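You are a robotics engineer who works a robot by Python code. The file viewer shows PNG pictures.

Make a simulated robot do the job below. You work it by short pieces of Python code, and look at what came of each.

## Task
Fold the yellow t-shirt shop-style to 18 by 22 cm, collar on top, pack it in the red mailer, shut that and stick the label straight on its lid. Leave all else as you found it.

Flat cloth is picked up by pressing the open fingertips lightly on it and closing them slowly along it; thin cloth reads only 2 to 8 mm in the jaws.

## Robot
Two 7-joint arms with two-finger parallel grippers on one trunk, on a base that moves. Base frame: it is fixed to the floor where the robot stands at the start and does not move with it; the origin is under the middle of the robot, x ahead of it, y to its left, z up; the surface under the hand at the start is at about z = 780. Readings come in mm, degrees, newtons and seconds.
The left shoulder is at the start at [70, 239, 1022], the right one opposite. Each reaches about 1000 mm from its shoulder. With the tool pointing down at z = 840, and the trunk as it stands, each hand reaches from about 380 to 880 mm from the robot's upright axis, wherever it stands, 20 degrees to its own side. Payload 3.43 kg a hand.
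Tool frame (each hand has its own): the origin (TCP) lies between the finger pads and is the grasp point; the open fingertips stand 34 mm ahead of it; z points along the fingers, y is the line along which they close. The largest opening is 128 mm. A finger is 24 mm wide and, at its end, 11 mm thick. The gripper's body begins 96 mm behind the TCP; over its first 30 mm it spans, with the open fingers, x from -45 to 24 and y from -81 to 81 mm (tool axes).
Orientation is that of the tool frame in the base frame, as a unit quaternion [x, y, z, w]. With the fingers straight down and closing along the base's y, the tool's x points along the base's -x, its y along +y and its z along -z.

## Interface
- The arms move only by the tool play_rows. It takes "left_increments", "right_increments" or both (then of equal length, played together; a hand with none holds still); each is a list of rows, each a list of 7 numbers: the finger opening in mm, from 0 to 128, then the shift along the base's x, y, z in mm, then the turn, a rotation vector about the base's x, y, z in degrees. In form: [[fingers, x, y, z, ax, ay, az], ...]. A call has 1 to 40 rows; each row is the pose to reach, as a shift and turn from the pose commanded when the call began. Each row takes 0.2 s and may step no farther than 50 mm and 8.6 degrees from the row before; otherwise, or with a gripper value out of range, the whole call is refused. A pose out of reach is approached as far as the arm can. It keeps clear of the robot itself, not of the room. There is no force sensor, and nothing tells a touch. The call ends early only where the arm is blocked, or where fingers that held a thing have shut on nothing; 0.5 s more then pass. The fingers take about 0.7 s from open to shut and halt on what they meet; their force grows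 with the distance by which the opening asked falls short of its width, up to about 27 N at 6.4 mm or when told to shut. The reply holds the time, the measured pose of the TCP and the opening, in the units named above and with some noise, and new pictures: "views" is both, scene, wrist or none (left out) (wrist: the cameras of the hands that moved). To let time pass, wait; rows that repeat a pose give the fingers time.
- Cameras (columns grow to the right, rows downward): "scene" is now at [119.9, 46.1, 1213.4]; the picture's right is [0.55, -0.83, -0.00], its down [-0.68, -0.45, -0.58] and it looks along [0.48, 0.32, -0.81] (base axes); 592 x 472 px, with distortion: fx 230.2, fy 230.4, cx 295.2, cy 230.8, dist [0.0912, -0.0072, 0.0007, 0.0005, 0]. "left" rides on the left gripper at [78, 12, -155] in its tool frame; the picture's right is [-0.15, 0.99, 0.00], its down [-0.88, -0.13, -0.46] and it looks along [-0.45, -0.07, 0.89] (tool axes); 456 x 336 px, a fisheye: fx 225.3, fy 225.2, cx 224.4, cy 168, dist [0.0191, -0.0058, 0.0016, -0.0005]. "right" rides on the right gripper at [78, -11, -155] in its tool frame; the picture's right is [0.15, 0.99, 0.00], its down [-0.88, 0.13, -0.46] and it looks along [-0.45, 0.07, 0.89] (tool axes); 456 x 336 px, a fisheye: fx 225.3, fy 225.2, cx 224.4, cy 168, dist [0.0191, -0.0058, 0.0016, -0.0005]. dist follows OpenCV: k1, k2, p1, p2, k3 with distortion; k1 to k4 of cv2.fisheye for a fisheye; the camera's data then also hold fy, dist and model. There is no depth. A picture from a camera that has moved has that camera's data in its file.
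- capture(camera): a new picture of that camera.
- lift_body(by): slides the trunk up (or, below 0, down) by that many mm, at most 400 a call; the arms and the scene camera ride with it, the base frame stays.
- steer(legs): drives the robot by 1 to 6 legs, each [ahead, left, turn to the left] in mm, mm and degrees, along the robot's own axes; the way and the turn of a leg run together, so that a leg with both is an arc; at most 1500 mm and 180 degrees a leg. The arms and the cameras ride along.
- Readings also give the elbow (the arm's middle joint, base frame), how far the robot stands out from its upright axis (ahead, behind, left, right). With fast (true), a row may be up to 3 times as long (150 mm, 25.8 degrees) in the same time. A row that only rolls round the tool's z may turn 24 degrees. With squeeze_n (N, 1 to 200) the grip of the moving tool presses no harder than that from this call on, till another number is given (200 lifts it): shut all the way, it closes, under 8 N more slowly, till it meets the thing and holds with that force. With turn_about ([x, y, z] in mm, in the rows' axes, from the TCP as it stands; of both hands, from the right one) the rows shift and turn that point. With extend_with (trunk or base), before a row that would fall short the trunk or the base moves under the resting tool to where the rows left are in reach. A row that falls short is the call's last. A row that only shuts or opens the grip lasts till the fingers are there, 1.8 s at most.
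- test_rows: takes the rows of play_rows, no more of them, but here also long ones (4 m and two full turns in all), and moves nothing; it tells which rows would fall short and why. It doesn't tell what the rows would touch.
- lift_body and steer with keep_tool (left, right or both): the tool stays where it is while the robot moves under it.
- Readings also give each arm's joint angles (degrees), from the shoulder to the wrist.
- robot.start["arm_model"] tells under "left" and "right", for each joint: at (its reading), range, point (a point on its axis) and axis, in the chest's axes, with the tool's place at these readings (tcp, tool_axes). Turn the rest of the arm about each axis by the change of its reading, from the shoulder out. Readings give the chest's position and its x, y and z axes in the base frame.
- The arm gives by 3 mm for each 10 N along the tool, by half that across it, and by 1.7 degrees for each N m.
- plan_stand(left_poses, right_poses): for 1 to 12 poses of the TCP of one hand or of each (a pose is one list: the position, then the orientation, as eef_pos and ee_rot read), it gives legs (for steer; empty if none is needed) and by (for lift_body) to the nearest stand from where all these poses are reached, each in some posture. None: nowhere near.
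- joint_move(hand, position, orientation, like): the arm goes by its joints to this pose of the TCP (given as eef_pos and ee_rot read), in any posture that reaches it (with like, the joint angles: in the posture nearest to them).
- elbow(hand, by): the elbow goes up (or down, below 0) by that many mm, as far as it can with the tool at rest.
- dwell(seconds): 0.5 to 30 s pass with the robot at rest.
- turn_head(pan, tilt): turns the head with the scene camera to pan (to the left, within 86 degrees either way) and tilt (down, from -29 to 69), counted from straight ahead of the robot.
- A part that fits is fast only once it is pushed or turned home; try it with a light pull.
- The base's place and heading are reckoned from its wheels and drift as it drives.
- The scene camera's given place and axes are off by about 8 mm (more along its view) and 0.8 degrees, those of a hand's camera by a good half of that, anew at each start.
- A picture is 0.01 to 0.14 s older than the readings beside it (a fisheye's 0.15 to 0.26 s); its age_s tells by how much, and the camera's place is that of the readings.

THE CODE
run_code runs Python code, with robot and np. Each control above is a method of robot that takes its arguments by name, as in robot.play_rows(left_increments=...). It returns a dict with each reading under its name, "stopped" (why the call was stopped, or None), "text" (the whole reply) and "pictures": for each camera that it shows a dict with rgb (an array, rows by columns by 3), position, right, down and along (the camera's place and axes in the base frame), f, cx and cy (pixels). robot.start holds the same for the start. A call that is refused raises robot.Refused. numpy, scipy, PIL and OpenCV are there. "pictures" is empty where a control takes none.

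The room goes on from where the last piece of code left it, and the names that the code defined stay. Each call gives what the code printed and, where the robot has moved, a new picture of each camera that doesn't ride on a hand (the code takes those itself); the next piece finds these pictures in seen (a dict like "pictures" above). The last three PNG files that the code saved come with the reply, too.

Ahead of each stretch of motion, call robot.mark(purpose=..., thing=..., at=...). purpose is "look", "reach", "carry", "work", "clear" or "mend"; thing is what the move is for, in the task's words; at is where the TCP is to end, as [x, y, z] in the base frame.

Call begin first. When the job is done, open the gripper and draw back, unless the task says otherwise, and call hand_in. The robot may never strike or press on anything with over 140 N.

Request:
begin()

```text
The code runs in /workdir/runs/start0.
t: 0.0
left_eef_pos: [364.8, 471.0, 970.1]
left_ee_rot: [-0.001, 1.0, 0.002, 0.001]
left_grip_width: 128.0
left_joint angles: [8.1, 104.6, 14.6, 125.9, 115.0, -99.1, 38.9]
left_elbow: [85.0, 652.0, 1141.0]
right_eef_pos: [583.3, 65.8, 985.0]
right_ee_rot: [0.0, 1.0, 0.0, -0.002]
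right_grip_width: 128.0
right_joint angles: [109.3, 6.1, -86.6, 81.1, -71.7, 98.0, -103.1]
right_elbow: [475.0, -253.0, 1166.0]
trunk travel left (down, up): [-502.0, 438.0]
robot x, y, heading: [1.7, -0.7, 0.2]
stands out: [630.0, 300.0, 740.0, 320.0]
chest position: [3.3, 2.1, 1021.4]
chest axes: [[1.0, 0.0, -0.0033], [0.0, 1.0, -0.0021], [0.0033, 0.0021, 1.0]]
head pan, tilt: [33.5, 54.2]
at 0 s; pictures: scene
```

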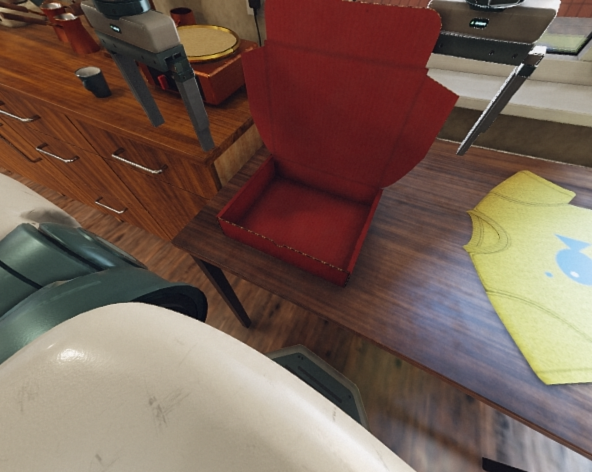

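```python
import json
from PIL import Image
s=robot.start
print({k:(v if k not in('pictures','text') else None) for k,v in s.items()})
def save(p,name,scale=2):
    im=Image.fromarray(p['rgb'].astype('uint8'))
    im=im.resize((im.width*scale,im.height*scale),Image.LANCZOS); im.save(name)
for c in ['scene','left','right']:
    r=robot.capture(camera=c)
    p=r['pictures'][c]
    print(c,{k:v for k,v in p.items() if k!='rgb'})
    save(p,c+'.png')
```

```text
{'stopped': None, 'text': None, 't': 0.0, 'left_eef_pos': [364.8, 471.0, 970.1], 'left_ee_rot': [-0.001, 1.0, 0.002, 0.001], 'left_grip_width': 128.0, 'left_joint angles': [8.1, 104.6, 14.6, 125.9, 115.0, -99.1, 38.9], 'left_elbow': [85.0, 652.0, 1141.0], 'right_eef_pos': [583.3, 65.8, 985.0], 'right_ee_rot': [0.0, 1.0, 0.0, -0.002], 'right_grip_width': 128.0, 'right_joint angles': [109.3, 6.1, -86.6, 81.1, -71.7, 98.0, -103.1], 'right_elbow': [475.0, -253.0, 1166.0], 'trunk travel left (down, up)': [-502.0, 438.0], 'robot x, y, heading': [1.7, -0.7, 0.2], 'stands out': [630.0, 300.0, 740.0, 320.0], 'chest position': [3.3, 2.1, 1021.4], 'chest axes': [[1.0, 0.0, -0.0033], [0.0, 1.0, -0.0021], [0.0033, 0.0021, 1.0]], 'head pan, tilt': [33.5, 54.2], 'pictures': None, 'arm_model': {'left': {'at': [8.12, 104.64, 14.58, 125.95, 115.01, -99.12, 38.85], 'range': [[-66.0, 170.0], [-23.0, 147.0], [-147.0, 147.0], [2.0, 144.0], [-164.0, 164.0], [-115.0, 115.0], [-172.0, 172.0]], 'point': [[66.7, 161.2, 0.9], [66.7, 237.3, 1.1], [62.0, 361.6, 33.5], [81.1, 649.5, 121.5], [180.6, 607.0, 152.7], [356.4, 465.2, 189.4], [356.9, 465.6, 134.4]], 'axis': [[0.0, -1.0, -0.0021], [0.9895, -0.0003, 0.1444], [0.0365, -0.967, -0.2521], [0.3844, 0.2465, -0.8897], [-0.7682, 0.6198, -0.1602], [-0.6265, -0.7794, -0.0113], [-0.0084, -0.0077, 0.9999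]], 'slides': [False, False, False, False, False, False, False], 'tcp': [358.4, 467.0, -46.6], 'tool_axes': [[-1.0, -0.001, -0.0084], [-0.0011, 1.0, 0.0077], [0.0084, 0.0077, -0.9999]]}, 'right': {'at': [109.34, 6.11, -86.6, 81.12, -71.67, 98.03, -103.07], 'range': [[-66.0, 170.0], [-23.0, 147.0], [-147.0, 147.0], [2.0, 144.0], [-164.0, 164.0], [-115.0, 115.0], [-172.0, 172.0]], 'point': [[66.7, -165.4, 0.2], [66.7, -241.6, 0.1], [187.1, -255.3, 42.8], [470.8, -255.1, 145.4], [524.7, -159.7, 171.1], [576.0, 60.9, 204.0], [576.2, 61.1, 149.0]], 'axis': [[0.0, -1.0, -0.0021], [0.3342, 0.002, -0.9425], [0.9371, -0.1072, 0.3321], [-0.3396, -0.0609, 0.9386], [0.2241, 0.9639, 0.1436], [-0.9739, 0.2268, -0.0026], [0.0034, 0.0033, -1.0]], 'slides': [False, False, False, False, False, False, False], 'tcp': [576.8, 61.7, -32.0], 'tool_axes': [[-1.0, 0.0008, -0.0034], [0.0008, 1.0, 0.0033], [0.0034, 0.0033, -1.0]]}}}
scene {'position': array([ 119.9,   46.1, 1213.4]), 'right': array([ 5.520e-01, -8.338e-01, -1.000e-04]), 'down': array([-0.6784, -0.4491, -0.5814]), 'along': array([ 0.4848,  0.321 , -0.8136]), 'f': 230.2, 'cx': 295.2, 'cy': 230.8, 'fy': 230.4, 'dist': array([ 0.0912, -0.0072,  0.0007,  0.0005,  0.    ]), 'model': 'radial', 'age_s': 0.077}
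left {'position': array([ 286.7,  482.2, 1125.7]), 'right': array([0.1443, 0.9896, 0.0048]), 'down': array([ 0.88  , -0.1306,  0.4567]), 'along': array([ 0.4525, -0.0617, -0.8897]), 'f': 225.3, 'cx': 224.4, 'cy': 168.0, 'fy': 225.2, 'dist': array([ 0.0191, -0.0058,  0.0016, -0.0005]), 'model': 'fisheye', 'age_s': 0.202}
right {'position': array([ 506.4,   54.9, 1139.8]), 'right': array([-1.468e-01,  9.891e-01,  6.000e-04]), 'down': array([0.882 , 0.1306, 0.4528]), 'along': array([ 0.4478,  0.067 , -0.8916]), 'f': 225.3, 'cx': 224.4, 'cy': 168.0, 'fy': 225.2, 'dist': array([ 0.0191, -0.0058,  0.0016, -0.0005]), 'model': 'fisheye', 'age_s': 0.183}
at 0 s; pictures: scene.png, left.png, right.png
```

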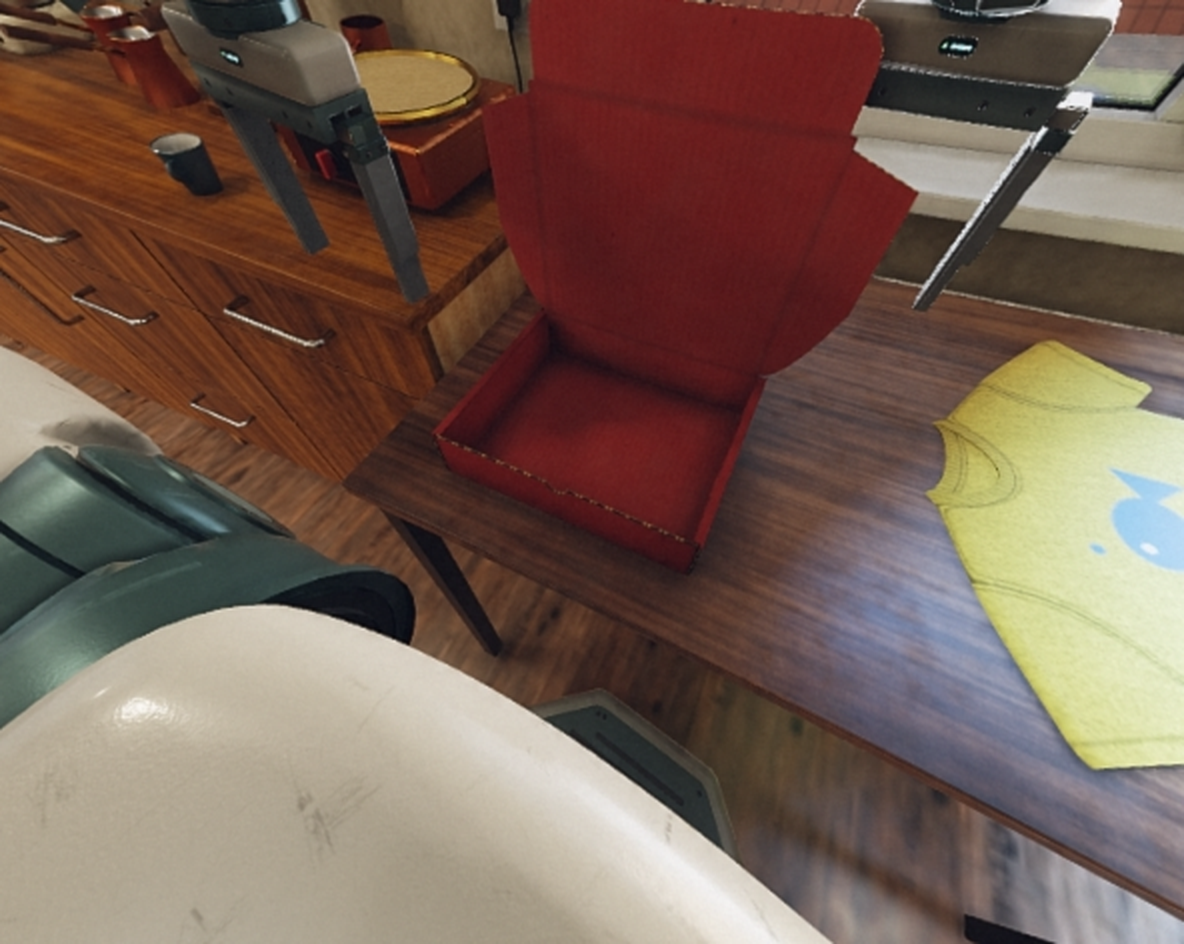

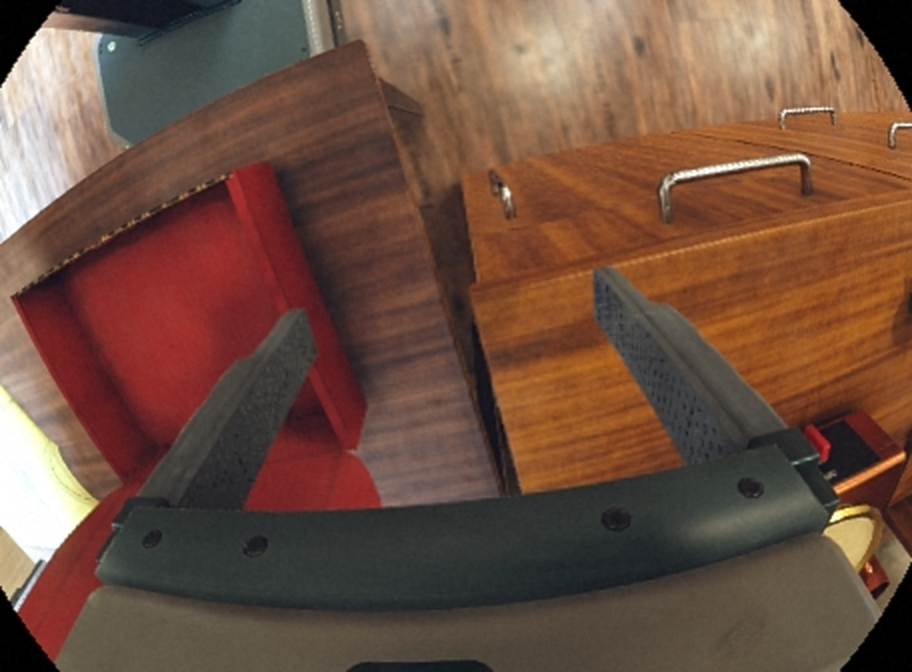

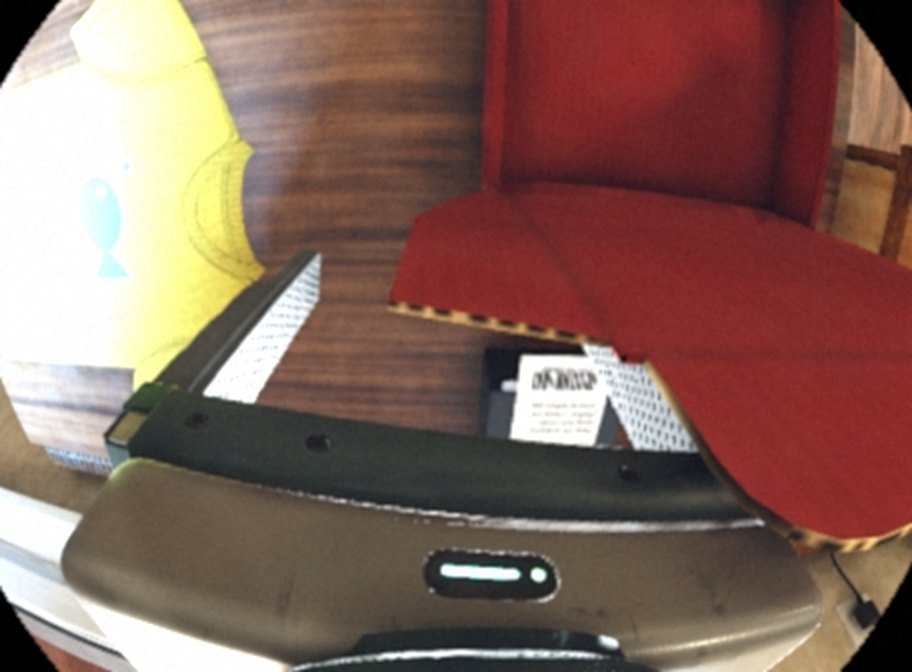

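```python
import cv2
from scipy.spatial.transform import Rotation as Rot
def ray(p,u,v):
    K=np.array([[p['f'],0,p['cx']],[0,p.get('fy',p['f']),p['cy']],[0,0,1.]])
    pt=np.array([[[u,v]]],float)
    if p['model']=='fisheye': n=cv2.fisheye.undistortPoints(pt,K,np.array(p['dist'],float))[0,0]
    else: n=cv2.undistortPointsIter(pt,K,np.array(p['dist'],float),None,None,(3,100,1e-9))[0,0]
    d=n[0]*np.array(p['right'])+n[1]*np.array(p['down'])+np.array(p['along'])
    return np.array(p['position'],float),d/np.linalg.norm(d)
def onz(p,u,v,z):
    o,d=ray(p,u,v); return o+d*(z-o[2])/d[2]
def proj(p,X):
    X=np.atleast_2d(np.array(X,float))-p['position']
    c=np.stack([X@p['right'],X@p['down'],X@p['along']],1)
    K=np.array([[p['f'],0,p['cx']],[0,p.get('fy',p['f']),p['cy']],[0,0,1.]])
    if p['model']=='fisheye':
        r=np.hypot(c[:,0],c[:,1])+1e-9; th=np.arctan2(r,c[:,2]); k=p['dist']
        td=th*(1+k[0]*th**2+k[1]*th**4+k[2]*th**6+k[3]*th**8)
        return np.stack([K[0,0]*td*c[:,0]/r+K[0,2],K[1,1]*td*c[:,1]/r+K[1,2]],1)
    x=c[:,0]/c[:,2];y=c[:,1]/c[:,2];k1,k2,p1,p2,k3=p['dist'];r2=x*x+y*y
    f=1+k1*r2+k2*r2**2+k3*r2**3
    xd=x*f+2*p1*x*y+p2*(r2+2*x*x); yd=y*f+p1*(r2+2*y*y)+2*p2*x*y
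    o=np.stack([K[0,0]*xd+K[0,2],K[1,1]*yd+K[1,2]],1); o[(c[:,2]<=0)|(r2>5)]=-1e4
    return o
def tri(obs):
    A=np.zeros((3,3));b=np.zeros(3);L=[]
    for p,u,v in obs:
        o,d=ray(p,u,v);M=np.eye(3)-np.outer(d,d);A+=M;b+=M@o;L.append((o,M))
    X=np.linalg.solve(A,b)
    return X.round(1),[round(float(np.linalg.norm(M@(X-o))),1) for o,M in L]
def ortho(p,z,x0,x1,y0,y1,name=None,s=1.5,grid=50):
    # picture: up=+x, left=+y
    xs=np.arange(x1,x0,-1/s); ys=np.arange(y1,y0,-1/s)
    Y,X=np.meshgrid(ys,xs)
    uv=proj(p,np.stack([X.ravel(),Y.ravel(),np.full(X.size,z)],1)).astype('float32')
    im=cv2.remap(p['rgb'].astype('uint8'),uv[:,0].reshape(X.shape),uv[:,1].reshape(X.shape),cv2.INTER_CUBIC)
    if name:
        o=im.copy()
        if grid:
          for x in range(int(np.ceil(x0/grid)*grid),int(x1),grid):
            r=int((x1-x)*s); cv2.line(o,(0,r),(o.shape[1],r),(0,255,255),1); 
          for y in range(int(np.ceil(y0/grid)*grid),int(y1),grid):
            c=int((y1-y)*s); cv2.line(o,(c,0),(c,o.shape[0]),(0,255,255),1)
          o=cv2.addWeighted(o,0.35,im,0.65,0)
          for x in range(int(np.ceil(x0/grid)*grid),int(x1),grid):
            cv2.putText(o,str(x),(2,int((x1-x)*s)-2),0,0.45,(255,255,255),1)
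          for y in range(int(np.ceil(y0/grid)*grid),int(y1),grid):
            cv2.putText(o,str(y),(int((y1-y)*s)+2,12),0,0.45,(255,255,255),1)
        Image.fromarray(o).save(name)
    return im
def crop(p,u0,v0,u1,v1,name,scale=4):
    im=Image.fromarray(p['rgb'].astype('uint8')).crop((u0,v0,u1,v1))
    im.resize((im.width*scale,im.height*scale),Image.BICUBIC).save(name)
P={}
for c in ['scene','left','right']:
    P[c+'0']=robot.capture(camera=c)['pictures'][c]
robot.mark(purpose="look",thing="yellow t-shirt",at=[583,66,985])
r=robot.turn_head(pan=-20,tilt=50)
print(r['text'])
P['s1']=r['pictures']['scene']
save(P['s1'],'s1.png')
ortho(P['s1'],780,200,1000,-800,300,'o1.png',s=1.1)
```

```text
t: 1.6
left_eef_pos: [365.1, 471.4, 970.0]
left_ee_rot: [-0.001, 1.0, 0.001, 0.001]
left_grip_width: 128.0
left_joint angles: [8.1, 104.6, 14.6, 125.8, 115.0, -99.1, 38.7]
left_elbow: [85.0, 652.0, 1141.0]
right_eef_pos: [583.3, 65.5, 985.0]
right_ee_rot: [0.0, 1.0, -0.001, -0.002]
right_grip_width: 128.0
right_joint angles: [109.3, 6.1, -86.6, 81.1, -71.6, 98.1, -103.1]
right_elbow: [475.0, -253.0, 1166.0]
trunk travel left (down, up): [-502.0, 438.0]
robot x, y, heading: [1.7, -0.7, 0.2]
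stands out: [630.0, 300.0, 740.0, 320.0]
chest position: [3.3, 2.1, 1021.4]
chest axes: [[1.0, 0.0, -0.0033], [0.0, 1.0, -0.0021], [0.0033, 0.0021, 1.0]]
head pan, tilt: [-20.0, 50.1]
at 2 s; pictures: scene, s1.png, o1.png
```

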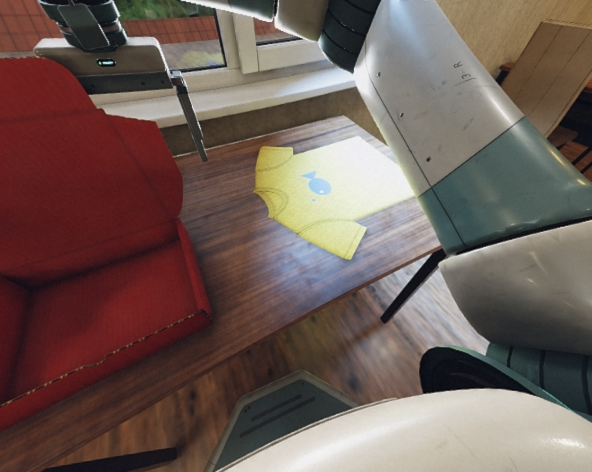

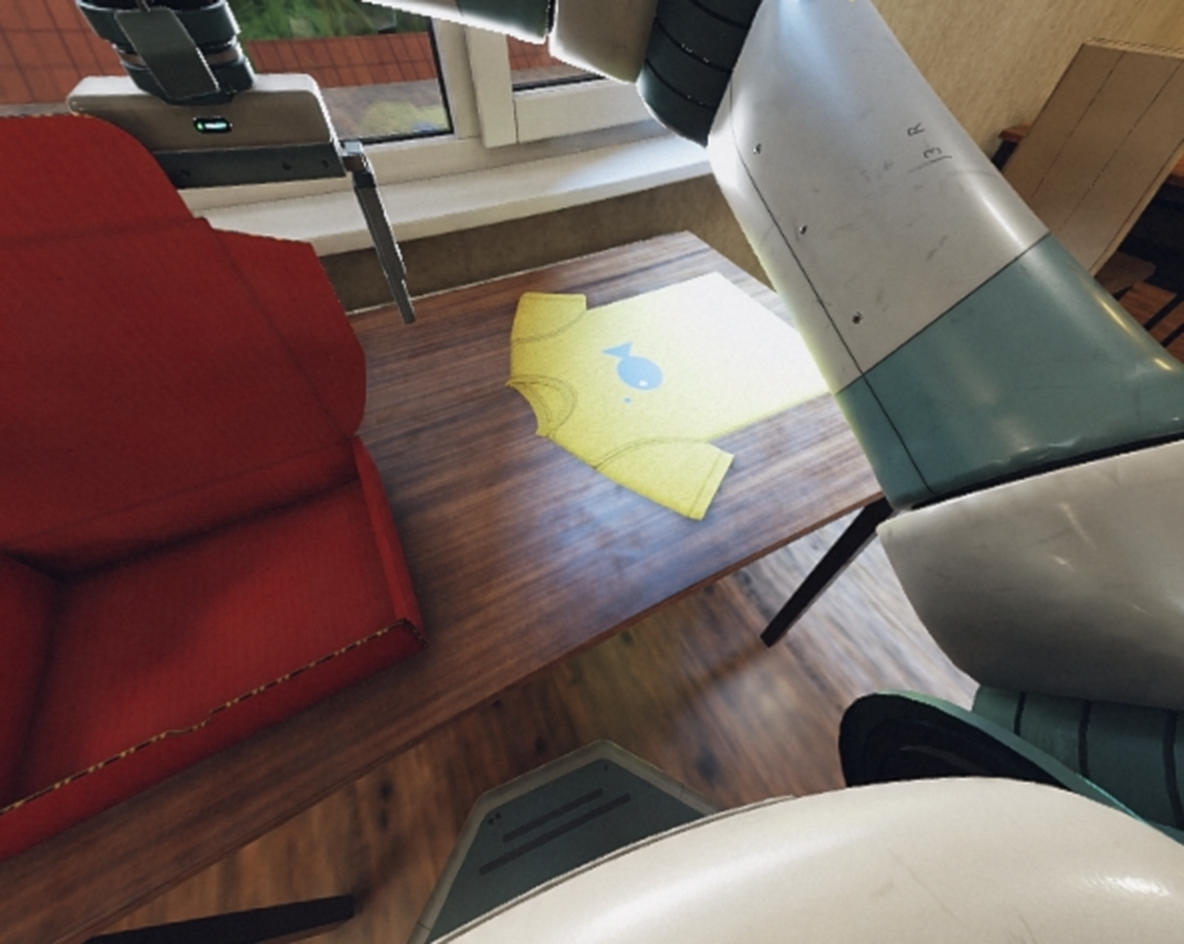

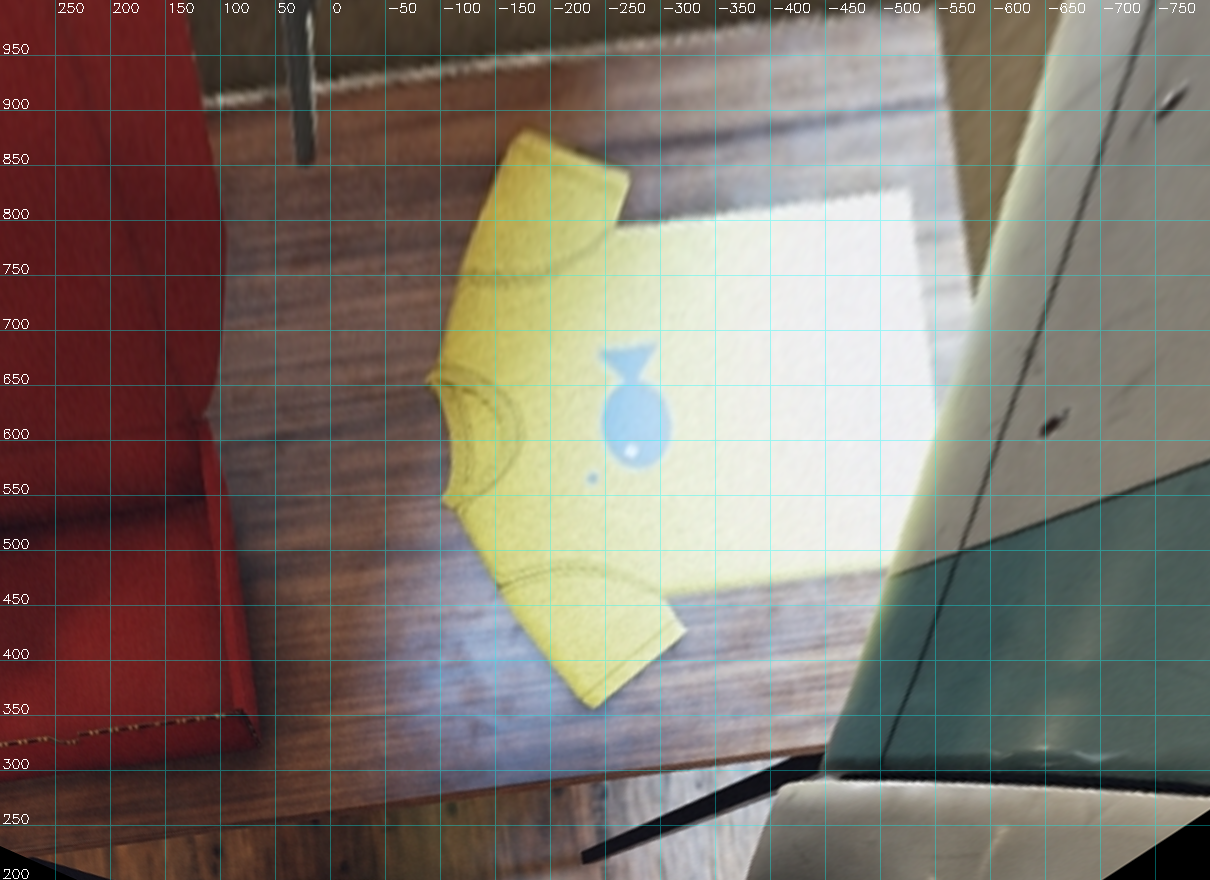

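```python
crop(P['scene0'],200,0,480,300,'a.png',4)
crop(P['s1'],0,40,240,440,'b.png',3)
crop(P['right0'],0,0,456,336,'c.png',3)
```

```text
at 2 s; pictures: a.png, b.png, c.png
```

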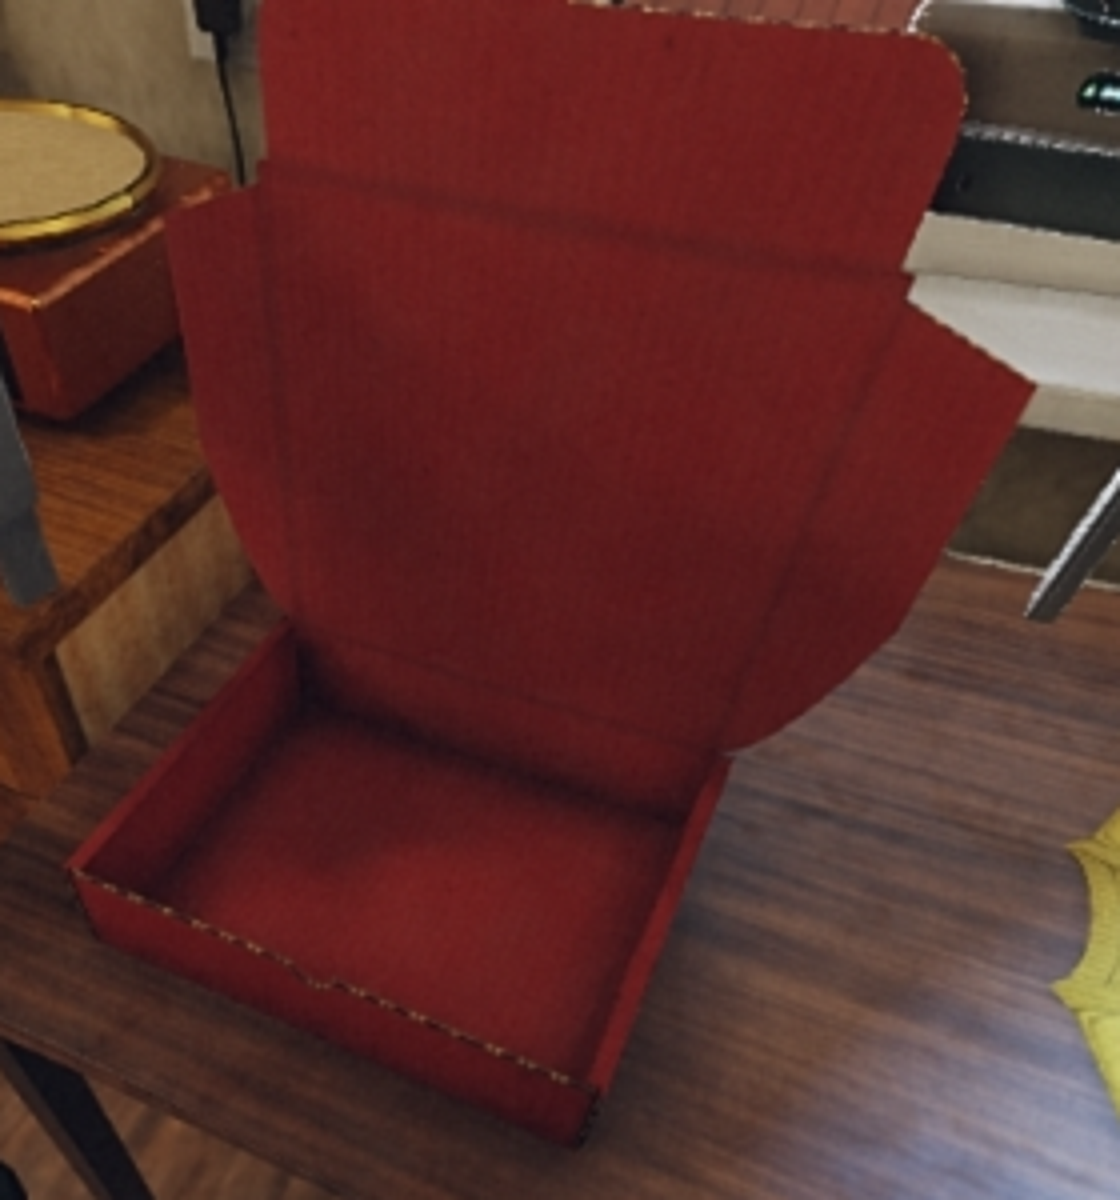

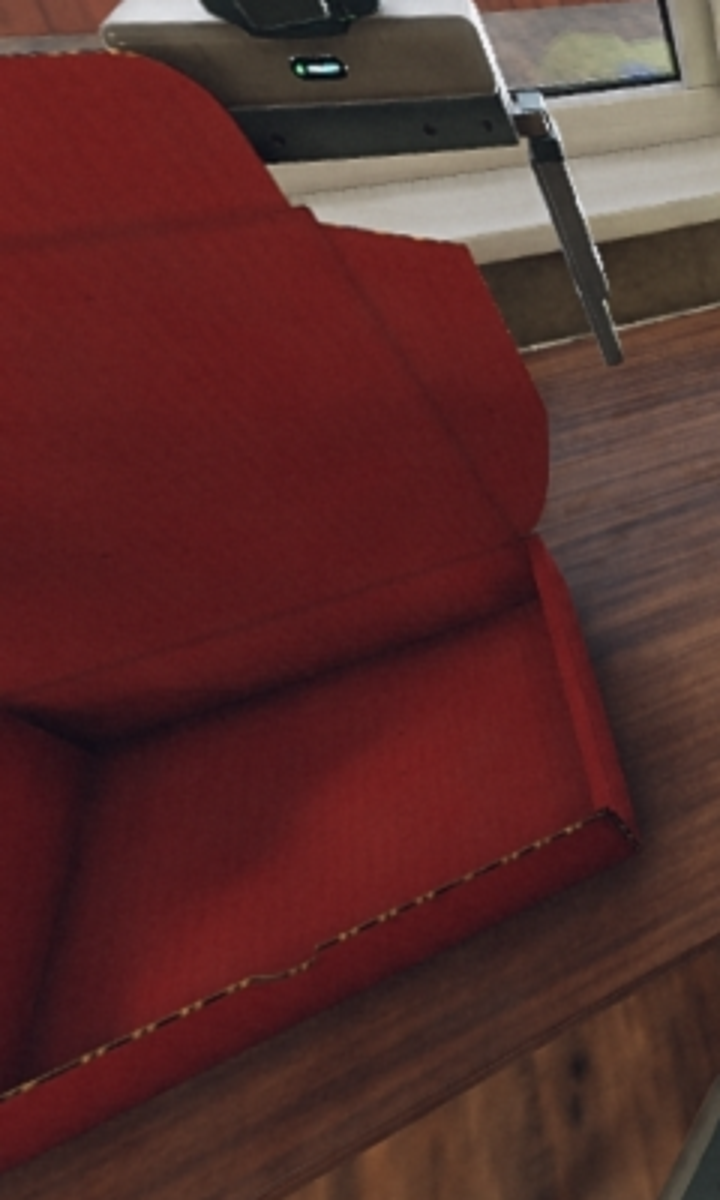

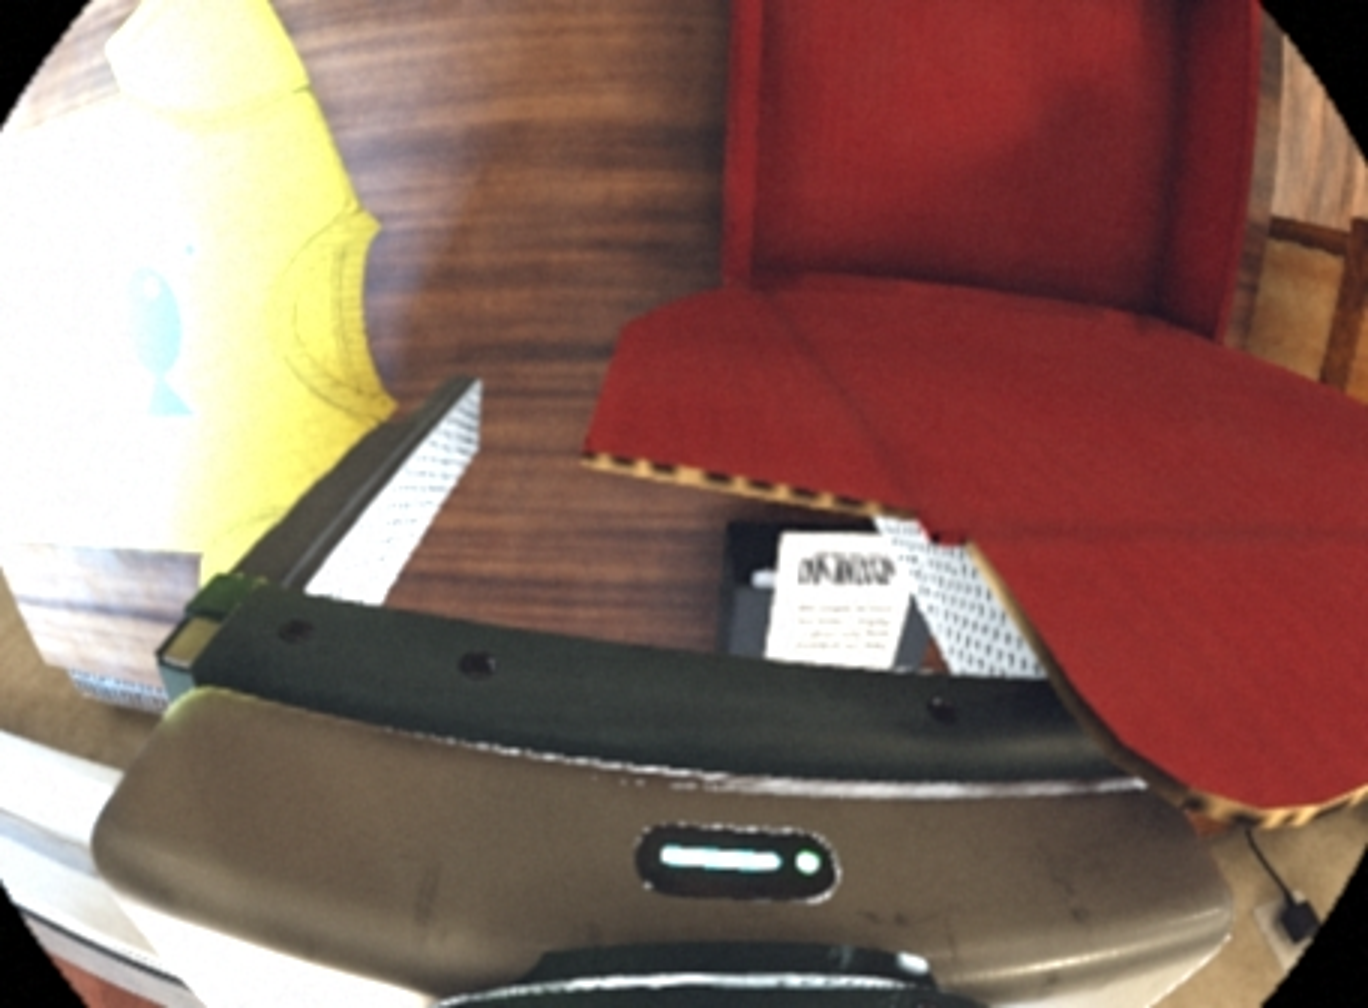

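```python
A=lambda u,v:(P['scene0'],200+u/4-.4,v/4-.4)
B=lambda u,v:(P['s1'],u/3-.33,40+v/3-.33)
C=lambda u,v:(P['right0'],u/3-.33,v/3-.33)
Lf=lambda u,v:(P['left0'],u/2-.25,v/2-.25)
S1=lambda u,v:(P['s1'],u/2-.25,v/2-.25)
print('right wing top corner',tri([A(1035,385),B(467,245),C(584,458)]))
print('right wing mid corner',tri([A(897,630),B(548,410),C(622,328)]))
print('lid top right',tri([A(912,274),B(310,207),C(932,541)]))
print('hinge right',tri([A(728,755),B(538,535),C(724,286)]))
print('front right top',tri([A(598,1090),B(607,810),Lf(13,298)]))
print('front left top',tri([A(68,866),Lf(236,171)]))
print('front left bot',tri([A(97,937),Lf(270,162)]))
print('back left top',tri([A(288,620),Lf(350,450)]))
print('collar near',tri([A(1055,988),S1(540,436),C(380,226)]))
print('collar far',tri([A(1068,846),S1(506,383),C(398,405)]))
print('fish eye',tri([S1(643,384),C(152,287)]))
print('dot',tri([S1(628,400),C(190,249)]))
print('table corner', tri([(P['scene0'],172,242),Lf(363,41)]))
for z in (780,):
  print([onz(*o,z).round(1) for o in [A(97,937),A(582,1145),B(638,845),Lf(270,162)]])
ortho(P['scene0'],780,150,800,-100,550,'o0.png',s=1.5)
ortho(P['left0'],780,150,800,-100,550,'o1.png',s=1.5)
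ortho(P['right0'],780,300,950,-500,400,'o2.png',s=1.3)
```

```text
right wing top corner (array([ 549. ,   49.4, 1041.8]), [1.7, 1.1, 2.4])
right wing mid corner (array([550. ,  48.6, 939.9]), [1.9, 1.3, 2.8])
lid top right (array([ 545.4,  101.3, 1065.1]), [3.1, 2.2, 5.2])
hinge right (array([545.9,  90. , 842.8]), [5.6, 1.6, 7.0])
front right top (array([321.3,  64. , 847.3]), [4.4, 1.5, 5.9])
front left top (array([285.5, 344.5, 845.3]), [3.9, 3.9])
front left bot (array([285.3, 344.6, 783. ]), [4.9, 4.9])
back left top (array([508.3, 370.6, 851.5]), [7.2, 7.2])
collar near (array([ 542.3, -103.9,  777.6]), [1.0, 1.6, 0.9])
collar far (array([643. , -85.8, 787.6]), [2.7, 3.0, 0.5])
fish eye (array([ 580.5, -268. ,  786.1]), [1.4, 1.4])
dot (array([ 556.7, -234.4,  786. ]), [2.1, 2.1])
table corner (array([209.2, 430.9, 771.5]), [3.4, 3.4])
[array([281.5, 347.7, 780. ]), array([321.7,  62.4, 780. ]), array([324.6,  64.6, 780. ]), array([290. , 341.6, 780. ])]
at 2 s; pictures: o0.png, o1.png, o2.png
```

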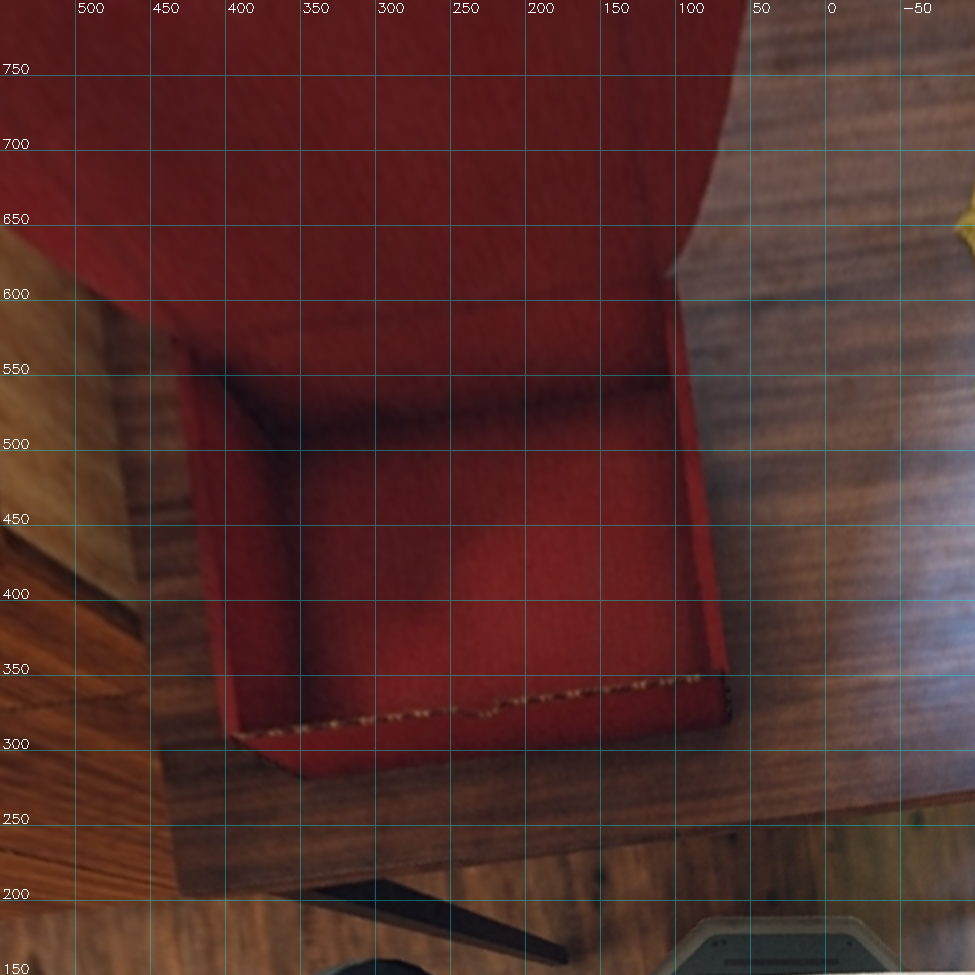

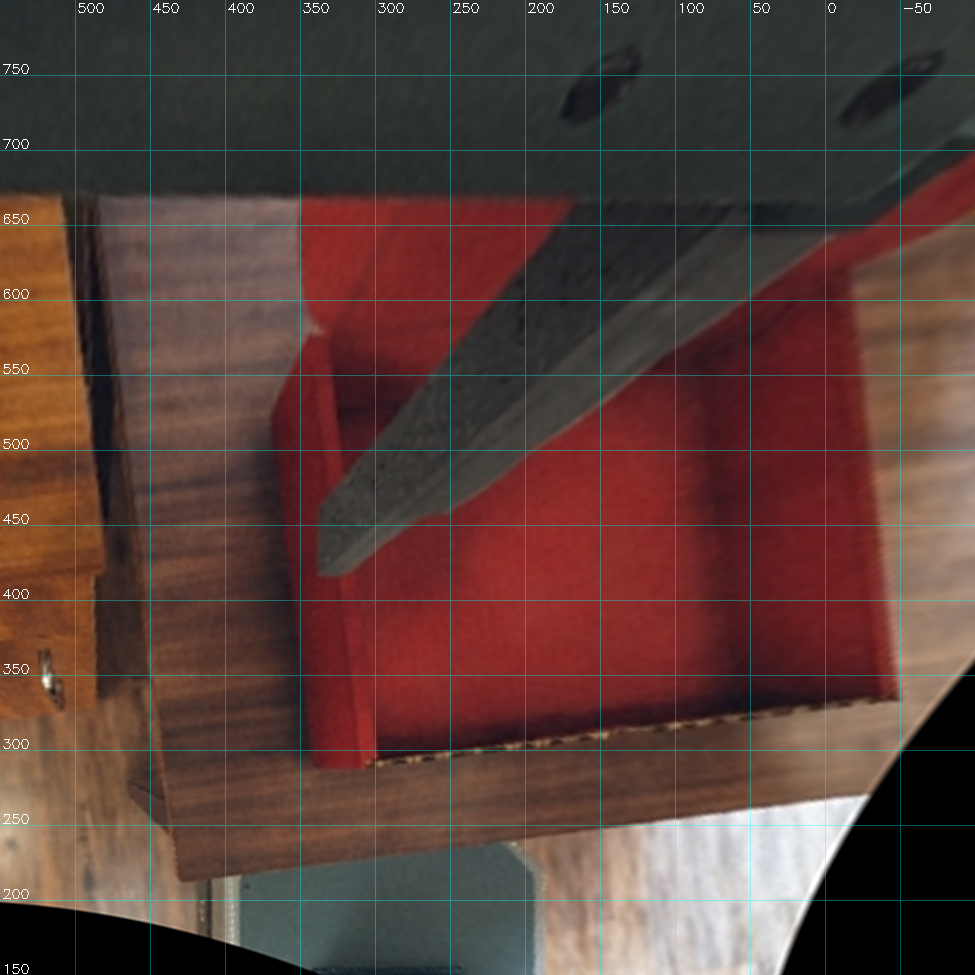

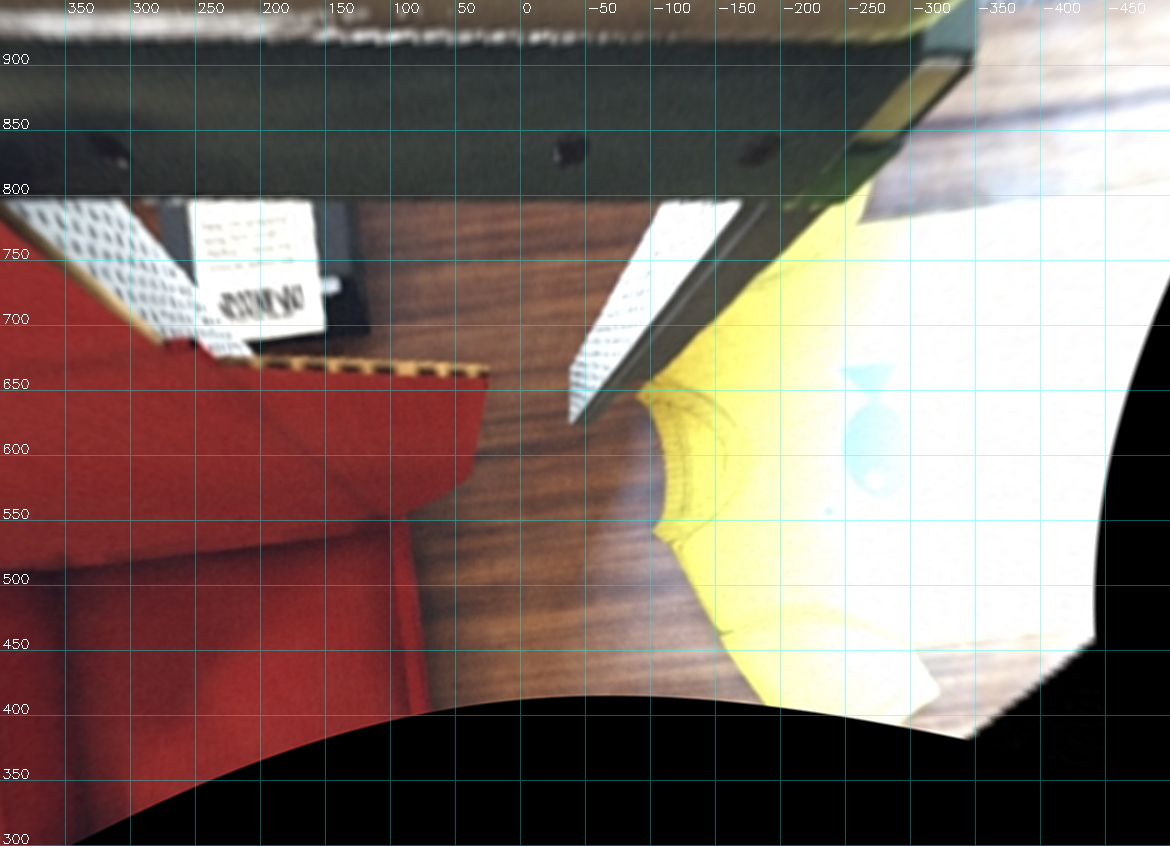

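```python
from scipy.optimize import least_squares
AM=robot.start['arm_model']
def fk(h,q):
    m=AM[h]; R=np.eye(3); t=np.zeros(3); pts=[]
    for i in range(7):
        p=np.array(m['point'][i]); a=np.array(m['axis'][i]); a=a/np.linalg.norm(a)
        pts.append(R@p+t)
        Ri=Rot.from_rotvec(a*np.radians(q[i]-m['at'][i])).as_matrix()
        t=R@(p-Ri@p)+t; R=R@Ri
    return R@np.array(m['tcp'])+t, R@np.array(m['tool_axes']).T, np.array(pts)
def ik(h,pos,Rm,q0,w=0.02):
    m=AM[h]; lo=np.array(m['range'])[:,0]+3; hi=np.array(m['range'])[:,1]-3
    q0=np.clip(q0,lo+.1,hi-.1)
    def f(q):
        p,R,_=fk(h,q)
        return np.r_[p-pos,np.degrees(Rot.from_matrix(R@Rm.T).as_rotvec())*4,w*(q-q0)]
    s=least_squares(f,q0,bounds=(lo,hi))
    return s.x,np.linalg.norm(s.fun[:6])
TH=np.radians(7.3)
Rt=Rot.from_euler('z',TH).as_matrix()
def W(p): return Rt@np.array(p,float)      # table frame -> base frame
def T(p): return Rt.T@np.array(p,float)
R0=np.diag([-1.,1,-1])
def ori(yaw=0,fwd=0,left=0):
    # table frame. fingers down, turned by yaw about z; then fingers lean to point forward (+u) by fwd, and to +v by left
    return Rot.from_euler('x',left,degrees=True).as_matrix()@Rot.from_euler('y',-fwd,degrees=True).as_matrix()@Rot.from_euler('z',yaw,degrees=True).as_matrix()@R0
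def chk(h,seq,stand,q=None):
    q=np.array(AM[h]['at']) if q is None else q
    for tip,Rm in seq:
        tcp=np.array(tip,float)-34*Rm[:,2]
        q,e=ik(h,tcp-np.array(stand),Rm,q)
        _,_,pts=fk(h,q)
        print(h,tip,'err %.1f'%e,q.round(0),'elbow',(pts[3]+stand).round(0),'wrist',(pts[5]+stand).round(0))
    return q
stand=np.array([-20,-380,1150.])
for h,v,yaw in (('left',-205,-90),('left',-205,90),('right',-612,90),('right',-612,-90)):
    print(h,yaw, 'camera side',ori(yaw)[:,0].round(1))
    chk(h,[([560,v,950],ori(yaw/2)),([675,v,780],ori(yaw)),([740,v,1000],ori(yaw,20)),([810,v,1150],ori(yaw,35)),([640,v,960],ori(yaw,35)),([480,v,790],ori(yaw,35)),([820,v,780],ori(yaw,15))],stand)
print(robot.plan_stand.__doc__)
```

```text
left -90 camera side [-0.  1.  0.]
left [560, -205, 950] err 10.8 [-63. 144.  63. 107. 108. -72.  18.] elbow [ 377.   85. 1304.] wrist [ 552. -192. 1222.]
left [675, -205, 780] err 116.8 [-63. 144.  38. 103. 104. -37. -36.] elbow [ 377.   92. 1293.] wrist [ 573. -103. 1098.]
left [740, -205, 1000] err 45.4 [-63. 144.  63.  95.  93. -59. -33.] elbow [ 377.   85. 1305.] wrist [ 607. -157. 1251.]
left [810, -205, 1150] err 49.1 [-63. 144.  77.  88.  83. -64. -36.] elbow [ 375.   83. 1312.] wrist [ 612. -154. 1352.]
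left [640, -205, 960] err 0.0 [-63. 143.  59. 120.  65. -64.   1.] elbow [ 374.   91. 1301.] wrist [ 485. -205. 1181.]
left [480, -205, 790] err 58.0 [-63. 144.  31. 141.  31. -52.  35.] elbow [ 377.   95. 1289.] wrist [ 360. -144. 1051.]
left [820, -205, 780] err 170.8 [-63. 144.  37.  97.  92. -26. -32.] elbow [ 377.   93. 1292.] wrist [ 601.  -76. 1103.]
left 90 camera side [-0. -1.  0.]
left [560, -205, 950] err 10.8 [-63. 144.  63. 107. 108. -72. 108.] elbow [ 377.   85. 1304.] wrist [ 552. -192. 1222.]
left [675, -205, 780] err 116.8 [-63. 144.  38. 103. 104. -37. 144.] elbow [ 377.   92. 1293.] wrist [ 573. -103. 1098.]
left [740, -205, 1000] err 45.4 [-63. 144.  63.  95.  93. -59. 147.] elbow [ 377.   85. 1305.] wrist [ 607. -157. 1251.]
left [810, -205, 1150] err 49.0 [-63. 144.  77.  88.  83. -64. 144.] elbow [ 375.   83. 1312.] wrist [ 612. -154. 1352.]
left [640, -205, 960] err 26.8 [-63. 141.  61. 116.  73. -62. 169.] elbow [ 368.  101. 1299.] wrist [ 507. -190. 1198.]
left [480, -205, 790] err 115.0 [-63. 136.  40. 131.  66. -43. 169.] elbow [ 347.  138. 1277.] wrist [ 427. -124. 1079.]
left [820, -205, 780] err 170.8 [-63. 144.  37.  97.  92. -26. 148.] elbow [ 377.   93. 1292.] wrist [ 601.  -76. 1103.]
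right 90 camera side [-0. -1.  0.]
right [560, -612, 950] err 0.0 [  98.   44.  -91.  106.  -83.   93. -163.] elbow [ 375. -894. 1197.] wrist [ 560. -612. 1220.]
right [675, -612, 780] err 105.3 [ 110.   25. -144.  105. -112.   41. -169.] elbow [ 428. -785. 1261.] wrist [ 554. -584. 1019.]
right [740, -612, 1000] err 95.1 [ 130.   26. -144.  108. -111.   42. -169.] elbow [ 366. -790. 1383.] wrist [ 554. -584. 1192.]
right [810, -612, 1150] err 96.6 [ 137.   24. -144.  100. -116.   39. -169.] elbow [ 335. -780. 1427.] wrist [ 576. -589. 1286.]
right [640, -612, 960] err 10.4 [ 132.   33. -144.  123. -120.   47. -169.] elbow [ 339. -840. 1377.] wrist [ 476. -607. 1174.]
right [480, -612, 790] err 15.2 [ 106.   38. -144.  141. -153.   68. -146.] elbow [ 390. -870. 1223.] wrist [ 343. -611. 1010.]
right [820, -612, 780] err 97.6 [ 104.   21. -144.   84. -122.   31. -169.] elbow [ 448. -758. 1220.] wrist [ 640. -600.  991.]
right -90 camera side [-0.  1.  0.]
right [560, -612, 950] err 0.0 [101.  44. -95. 106. -81.  90. -73.] elbow [ 373. -894. 1213.] wrist [ 560. -612. 1220.]
right [675, -612, 780] err 0.0 [  87.   33. -100.   79.  -90.   78.  -44.] elbow [ 424. -826. 1123.] wrist [ 675. -612. 1050.]
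right [740, -612, 1000] err 0.0 [103.  36. -95.  85. -95.  80. -40.] elbow [ 405. -846. 1228.] wrist [ 648. -612. 1254.]
right [810, -612, 1150] err 0.0 [111.  32. -92.  75. -99.  78. -45.] elbow [ 403. -820. 1286.] wrist [ 655. -612. 1371.]
right [640, -612, 960] err 0.0 [  98.   49.  -96.  121. -119.   78.  -14.] elbow [ 351. -922. 1192.] wrist [ 485. -612. 1181.]
right [480, -612, 790] err 15.2 [  96.   46. -130.  141. -150.   74.   22.] elbow [ 364. -911. 1165.] wrist [ 343. -611. 1010.]
right [820, -612, 780] err 0.0 [ 84.  23. -96.  54. -98.  67. -56.] elbow [ 451. -758. 1102.] wrist [ 750. -612. 1041.]
None
at 2 s; pictures: none, as the robot has not moved
```

```python
print(T([549,49.4,1042]),T([545.4,101.3,1065]),T([321.3,64,847]),T([285.5,344.5,845]),T([508,370,850]))
LID=np.array([[551,v,z] for v in np.arange(-22,380,10) for z in np.arange(850,1130,10) if (z<1050 or 30<v<325)],float)
def segd(a,b,X):
    d=b-a;t=np.clip((X-a)@d/(d@d),0,1);return np.linalg.norm(X-a-t[:,None]*d,axis=1).min()
def chk(h,seq,stand,q=None,head=0):
    Rh=Rot.from_euler('z',head,degrees=True).as_matrix()
    for tip,Rm in seq:
        tcp=np.array(tip,float)-34*Rm[:,2]
        q,e=ik(h,Rh.T@(tcp-np.array(stand)),Rh.T@Rm,q)
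        _,_,pts=fk(h,q); pts=pts@Rh.T+stand
        print(h[0],tip,'err %.1f'%e,q.round(0),'elb',pts[3].round(0),'wr',pts[5].round(0),'lid %.0f'%min(segd(pts[1],pts[3],LID),segd(pts[3],pts[5],LID),segd(pts[5],tcp,LID)))
    return q
for stand in ([-30,-420,1220.],[-30,-450,1270.]):
  stand=np.array(stand);print(stand)
  for h,v,yaw,q in (('left',-205,90,[85,30,100,80,90,-78,44]),('right',-612,-90,[85,30,-100,80,-90,78,-44])):
    chk(h,[([675,v,780],ori(yaw)),([740,v,1000],ori(yaw,20)),([810,v,1150],ori(yaw,35)),([640,v,960],ori(yaw,35)),([480,v,790],ori(yaw,30)),([820,v-60*(h=='left'),780],ori(yaw,20))],stand,np.array(q,float))
```

```text
[ 550.82704065  -20.75888466 1042.        ] [ 553.85087384   31.1778695  1065.        ] [326.82781935  22.65538558 847.        ] [326.95962102 305.43068972 845.        ] [550.89628202 302.45212259 850.        ]
[ -30. -420. 1220.]
l [675, -205, 780] err 209.7 [ 68. -18. 144.   5. 161. -79. 123.] elb [ 409. -297. 1041.] wr [ 708. -403.  922.] lid 224
l [740, -205, 1000] err 224.8 [ 86. -19. 144.   5. 161. -84. 123.] elb [ 445. -304. 1165.] wr [ 763. -416. 1144.] lid 255
l [810, -205, 1150] err 207.6 [ 97. -18. 144.   5. 161. -76. 127.] elb [ 450. -297. 1246.] wr [ 768. -403. 1288.] lid 331
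l [640, -205, 960] err 280.3 [ 81. -20. 144.   5. 161. -87. 132.] elb [ 437. -311. 1132.] wr [ 751. -428. 1086.] lid 196
l [480, -205, 790] err 325.1 [ 61. -20. 144.   5. 161. -87. 140.] elb [ 381. -311.  999.] wr [ 660. -428.  847.] lid 205
l [820, -265, 780] err 138.9 [ 69. -17. 144.   5. 161. -50. 139.] elb [ 416. -292. 1052.] wr [ 719. -395.  942.] lid 299
r [675, -612, 780] err 0.0 [  81.   26. -101.   71.  -93.   73.  -44.] elb [ 429. -822. 1150.] wr [ 675. -612. 1050.] lid 603
r [740, -612, 1000] err 0.0 [  97.   32.  -96.   84. -100.   76.  -35.] elb [ 416. -858. 1262.] wr [ 648. -612. 1254.] lid 612
r [810, -612, 1150] err 0.0 [ 105.   29.  -94.   78. -104.   74.  -39.] elb [ 412. -843. 1323.] wr [ 655. -612. 1371.] lid 651
r [640, -612, 960] err 0.0 [  91.   43.  -98.  119. -128.   77.   -8.] elb [ 373. -929. 1220.] wr [ 485. -612. 1181.] lid 591
r [480, -612, 790] err 0.0 [  71.   45. -106.  134. -151.   83.    9.] elb [ 342. -941. 1103.] wr [ 345. -612. 1024.] lid 597
r [820, -612, 780] err 0.0 [  73.   19.  -85.   52. -115.   63.  -52.] elb [ 435. -768. 1100.] wr [ 728. -612. 1034.] lid 616
[ -30. -450. 1270.]
l [675, -205, 780] err 98.6 [ 96. -20. 144.  91. 116.  39. 169.] elb [ 446. -341. 1288.] wr [ 565. -163. 1027.] lid 141
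l [740, -205, 1000] err 78.9 [117. -20. 144.  99. 113.  43. 169.] elb [ 413. -342. 1433.] wr [ 581. -148. 1212.] lid 200
l [810, -205, 1150] err 73.6 [126. -20. 144.  95. 117.  41. 169.] elb [ 381. -342. 1493.] wr [ 602. -156. 1317.] lid 279
l [640, -205, 960] err 54.9 [116. -20. 144. 114. 125.  54. 158.] elb [ 415. -342. 1428.] wr [ 497. -127. 1180.] lid 150
l [480, -205, 790] err 58.6 [ 92. -20. 144. 127. 147.  75. 137.] elb [ 446. -341. 1257.] wr [ 347. -121. 1020.] lid 200
l [820, -265, 780] err 80.0 [ 88. -20. 144.  67. 131.  26. 169.] elb [ 445. -341. 1234.] wr [ 649. -231.  988.] lid 230
r [675, -612, 780] err 0.0 [  77.   21. -102.   66.  -95.   70.  -43.] elb [ 435. -818. 1169.] wr [ 675. -612. 1050.] lid 603
r [740, -612, 1000] err 0.0 [  93.   28.  -98.   84. -104.   73.  -32.] elb [ 428. -867. 1287.] wr [ 648. -612. 1254.] lid 612
r [810, -612, 1150] err 0.0 [ 102.   27.  -95.   80. -108.   72.  -34.] elb [ 424. -858. 1350.] wr [ 655. -612. 1371.] lid 651
r [640, -612, 960] err 0.0 [  86.   38.  -99.  117. -134.   76.   -4.] elb [ 392. -932. 1239.] wr [ 485. -612. 1181.] lid 591
r [480, -612, 790] err 0.0 [  66.   39. -108.  128. -156.   82.   12.] elb [ 354. -937. 1117.] wr [ 345. -612. 1024.] lid 597
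r [820, -612, 780] err 0.0 [  69.   13.  -84.   44. -117.   60.  -54.] elb [ 435. -756. 1121.] wr [ 728. -612. 1034.] lid 616
at 2 s; pictures: none, as the robot has not moved
```

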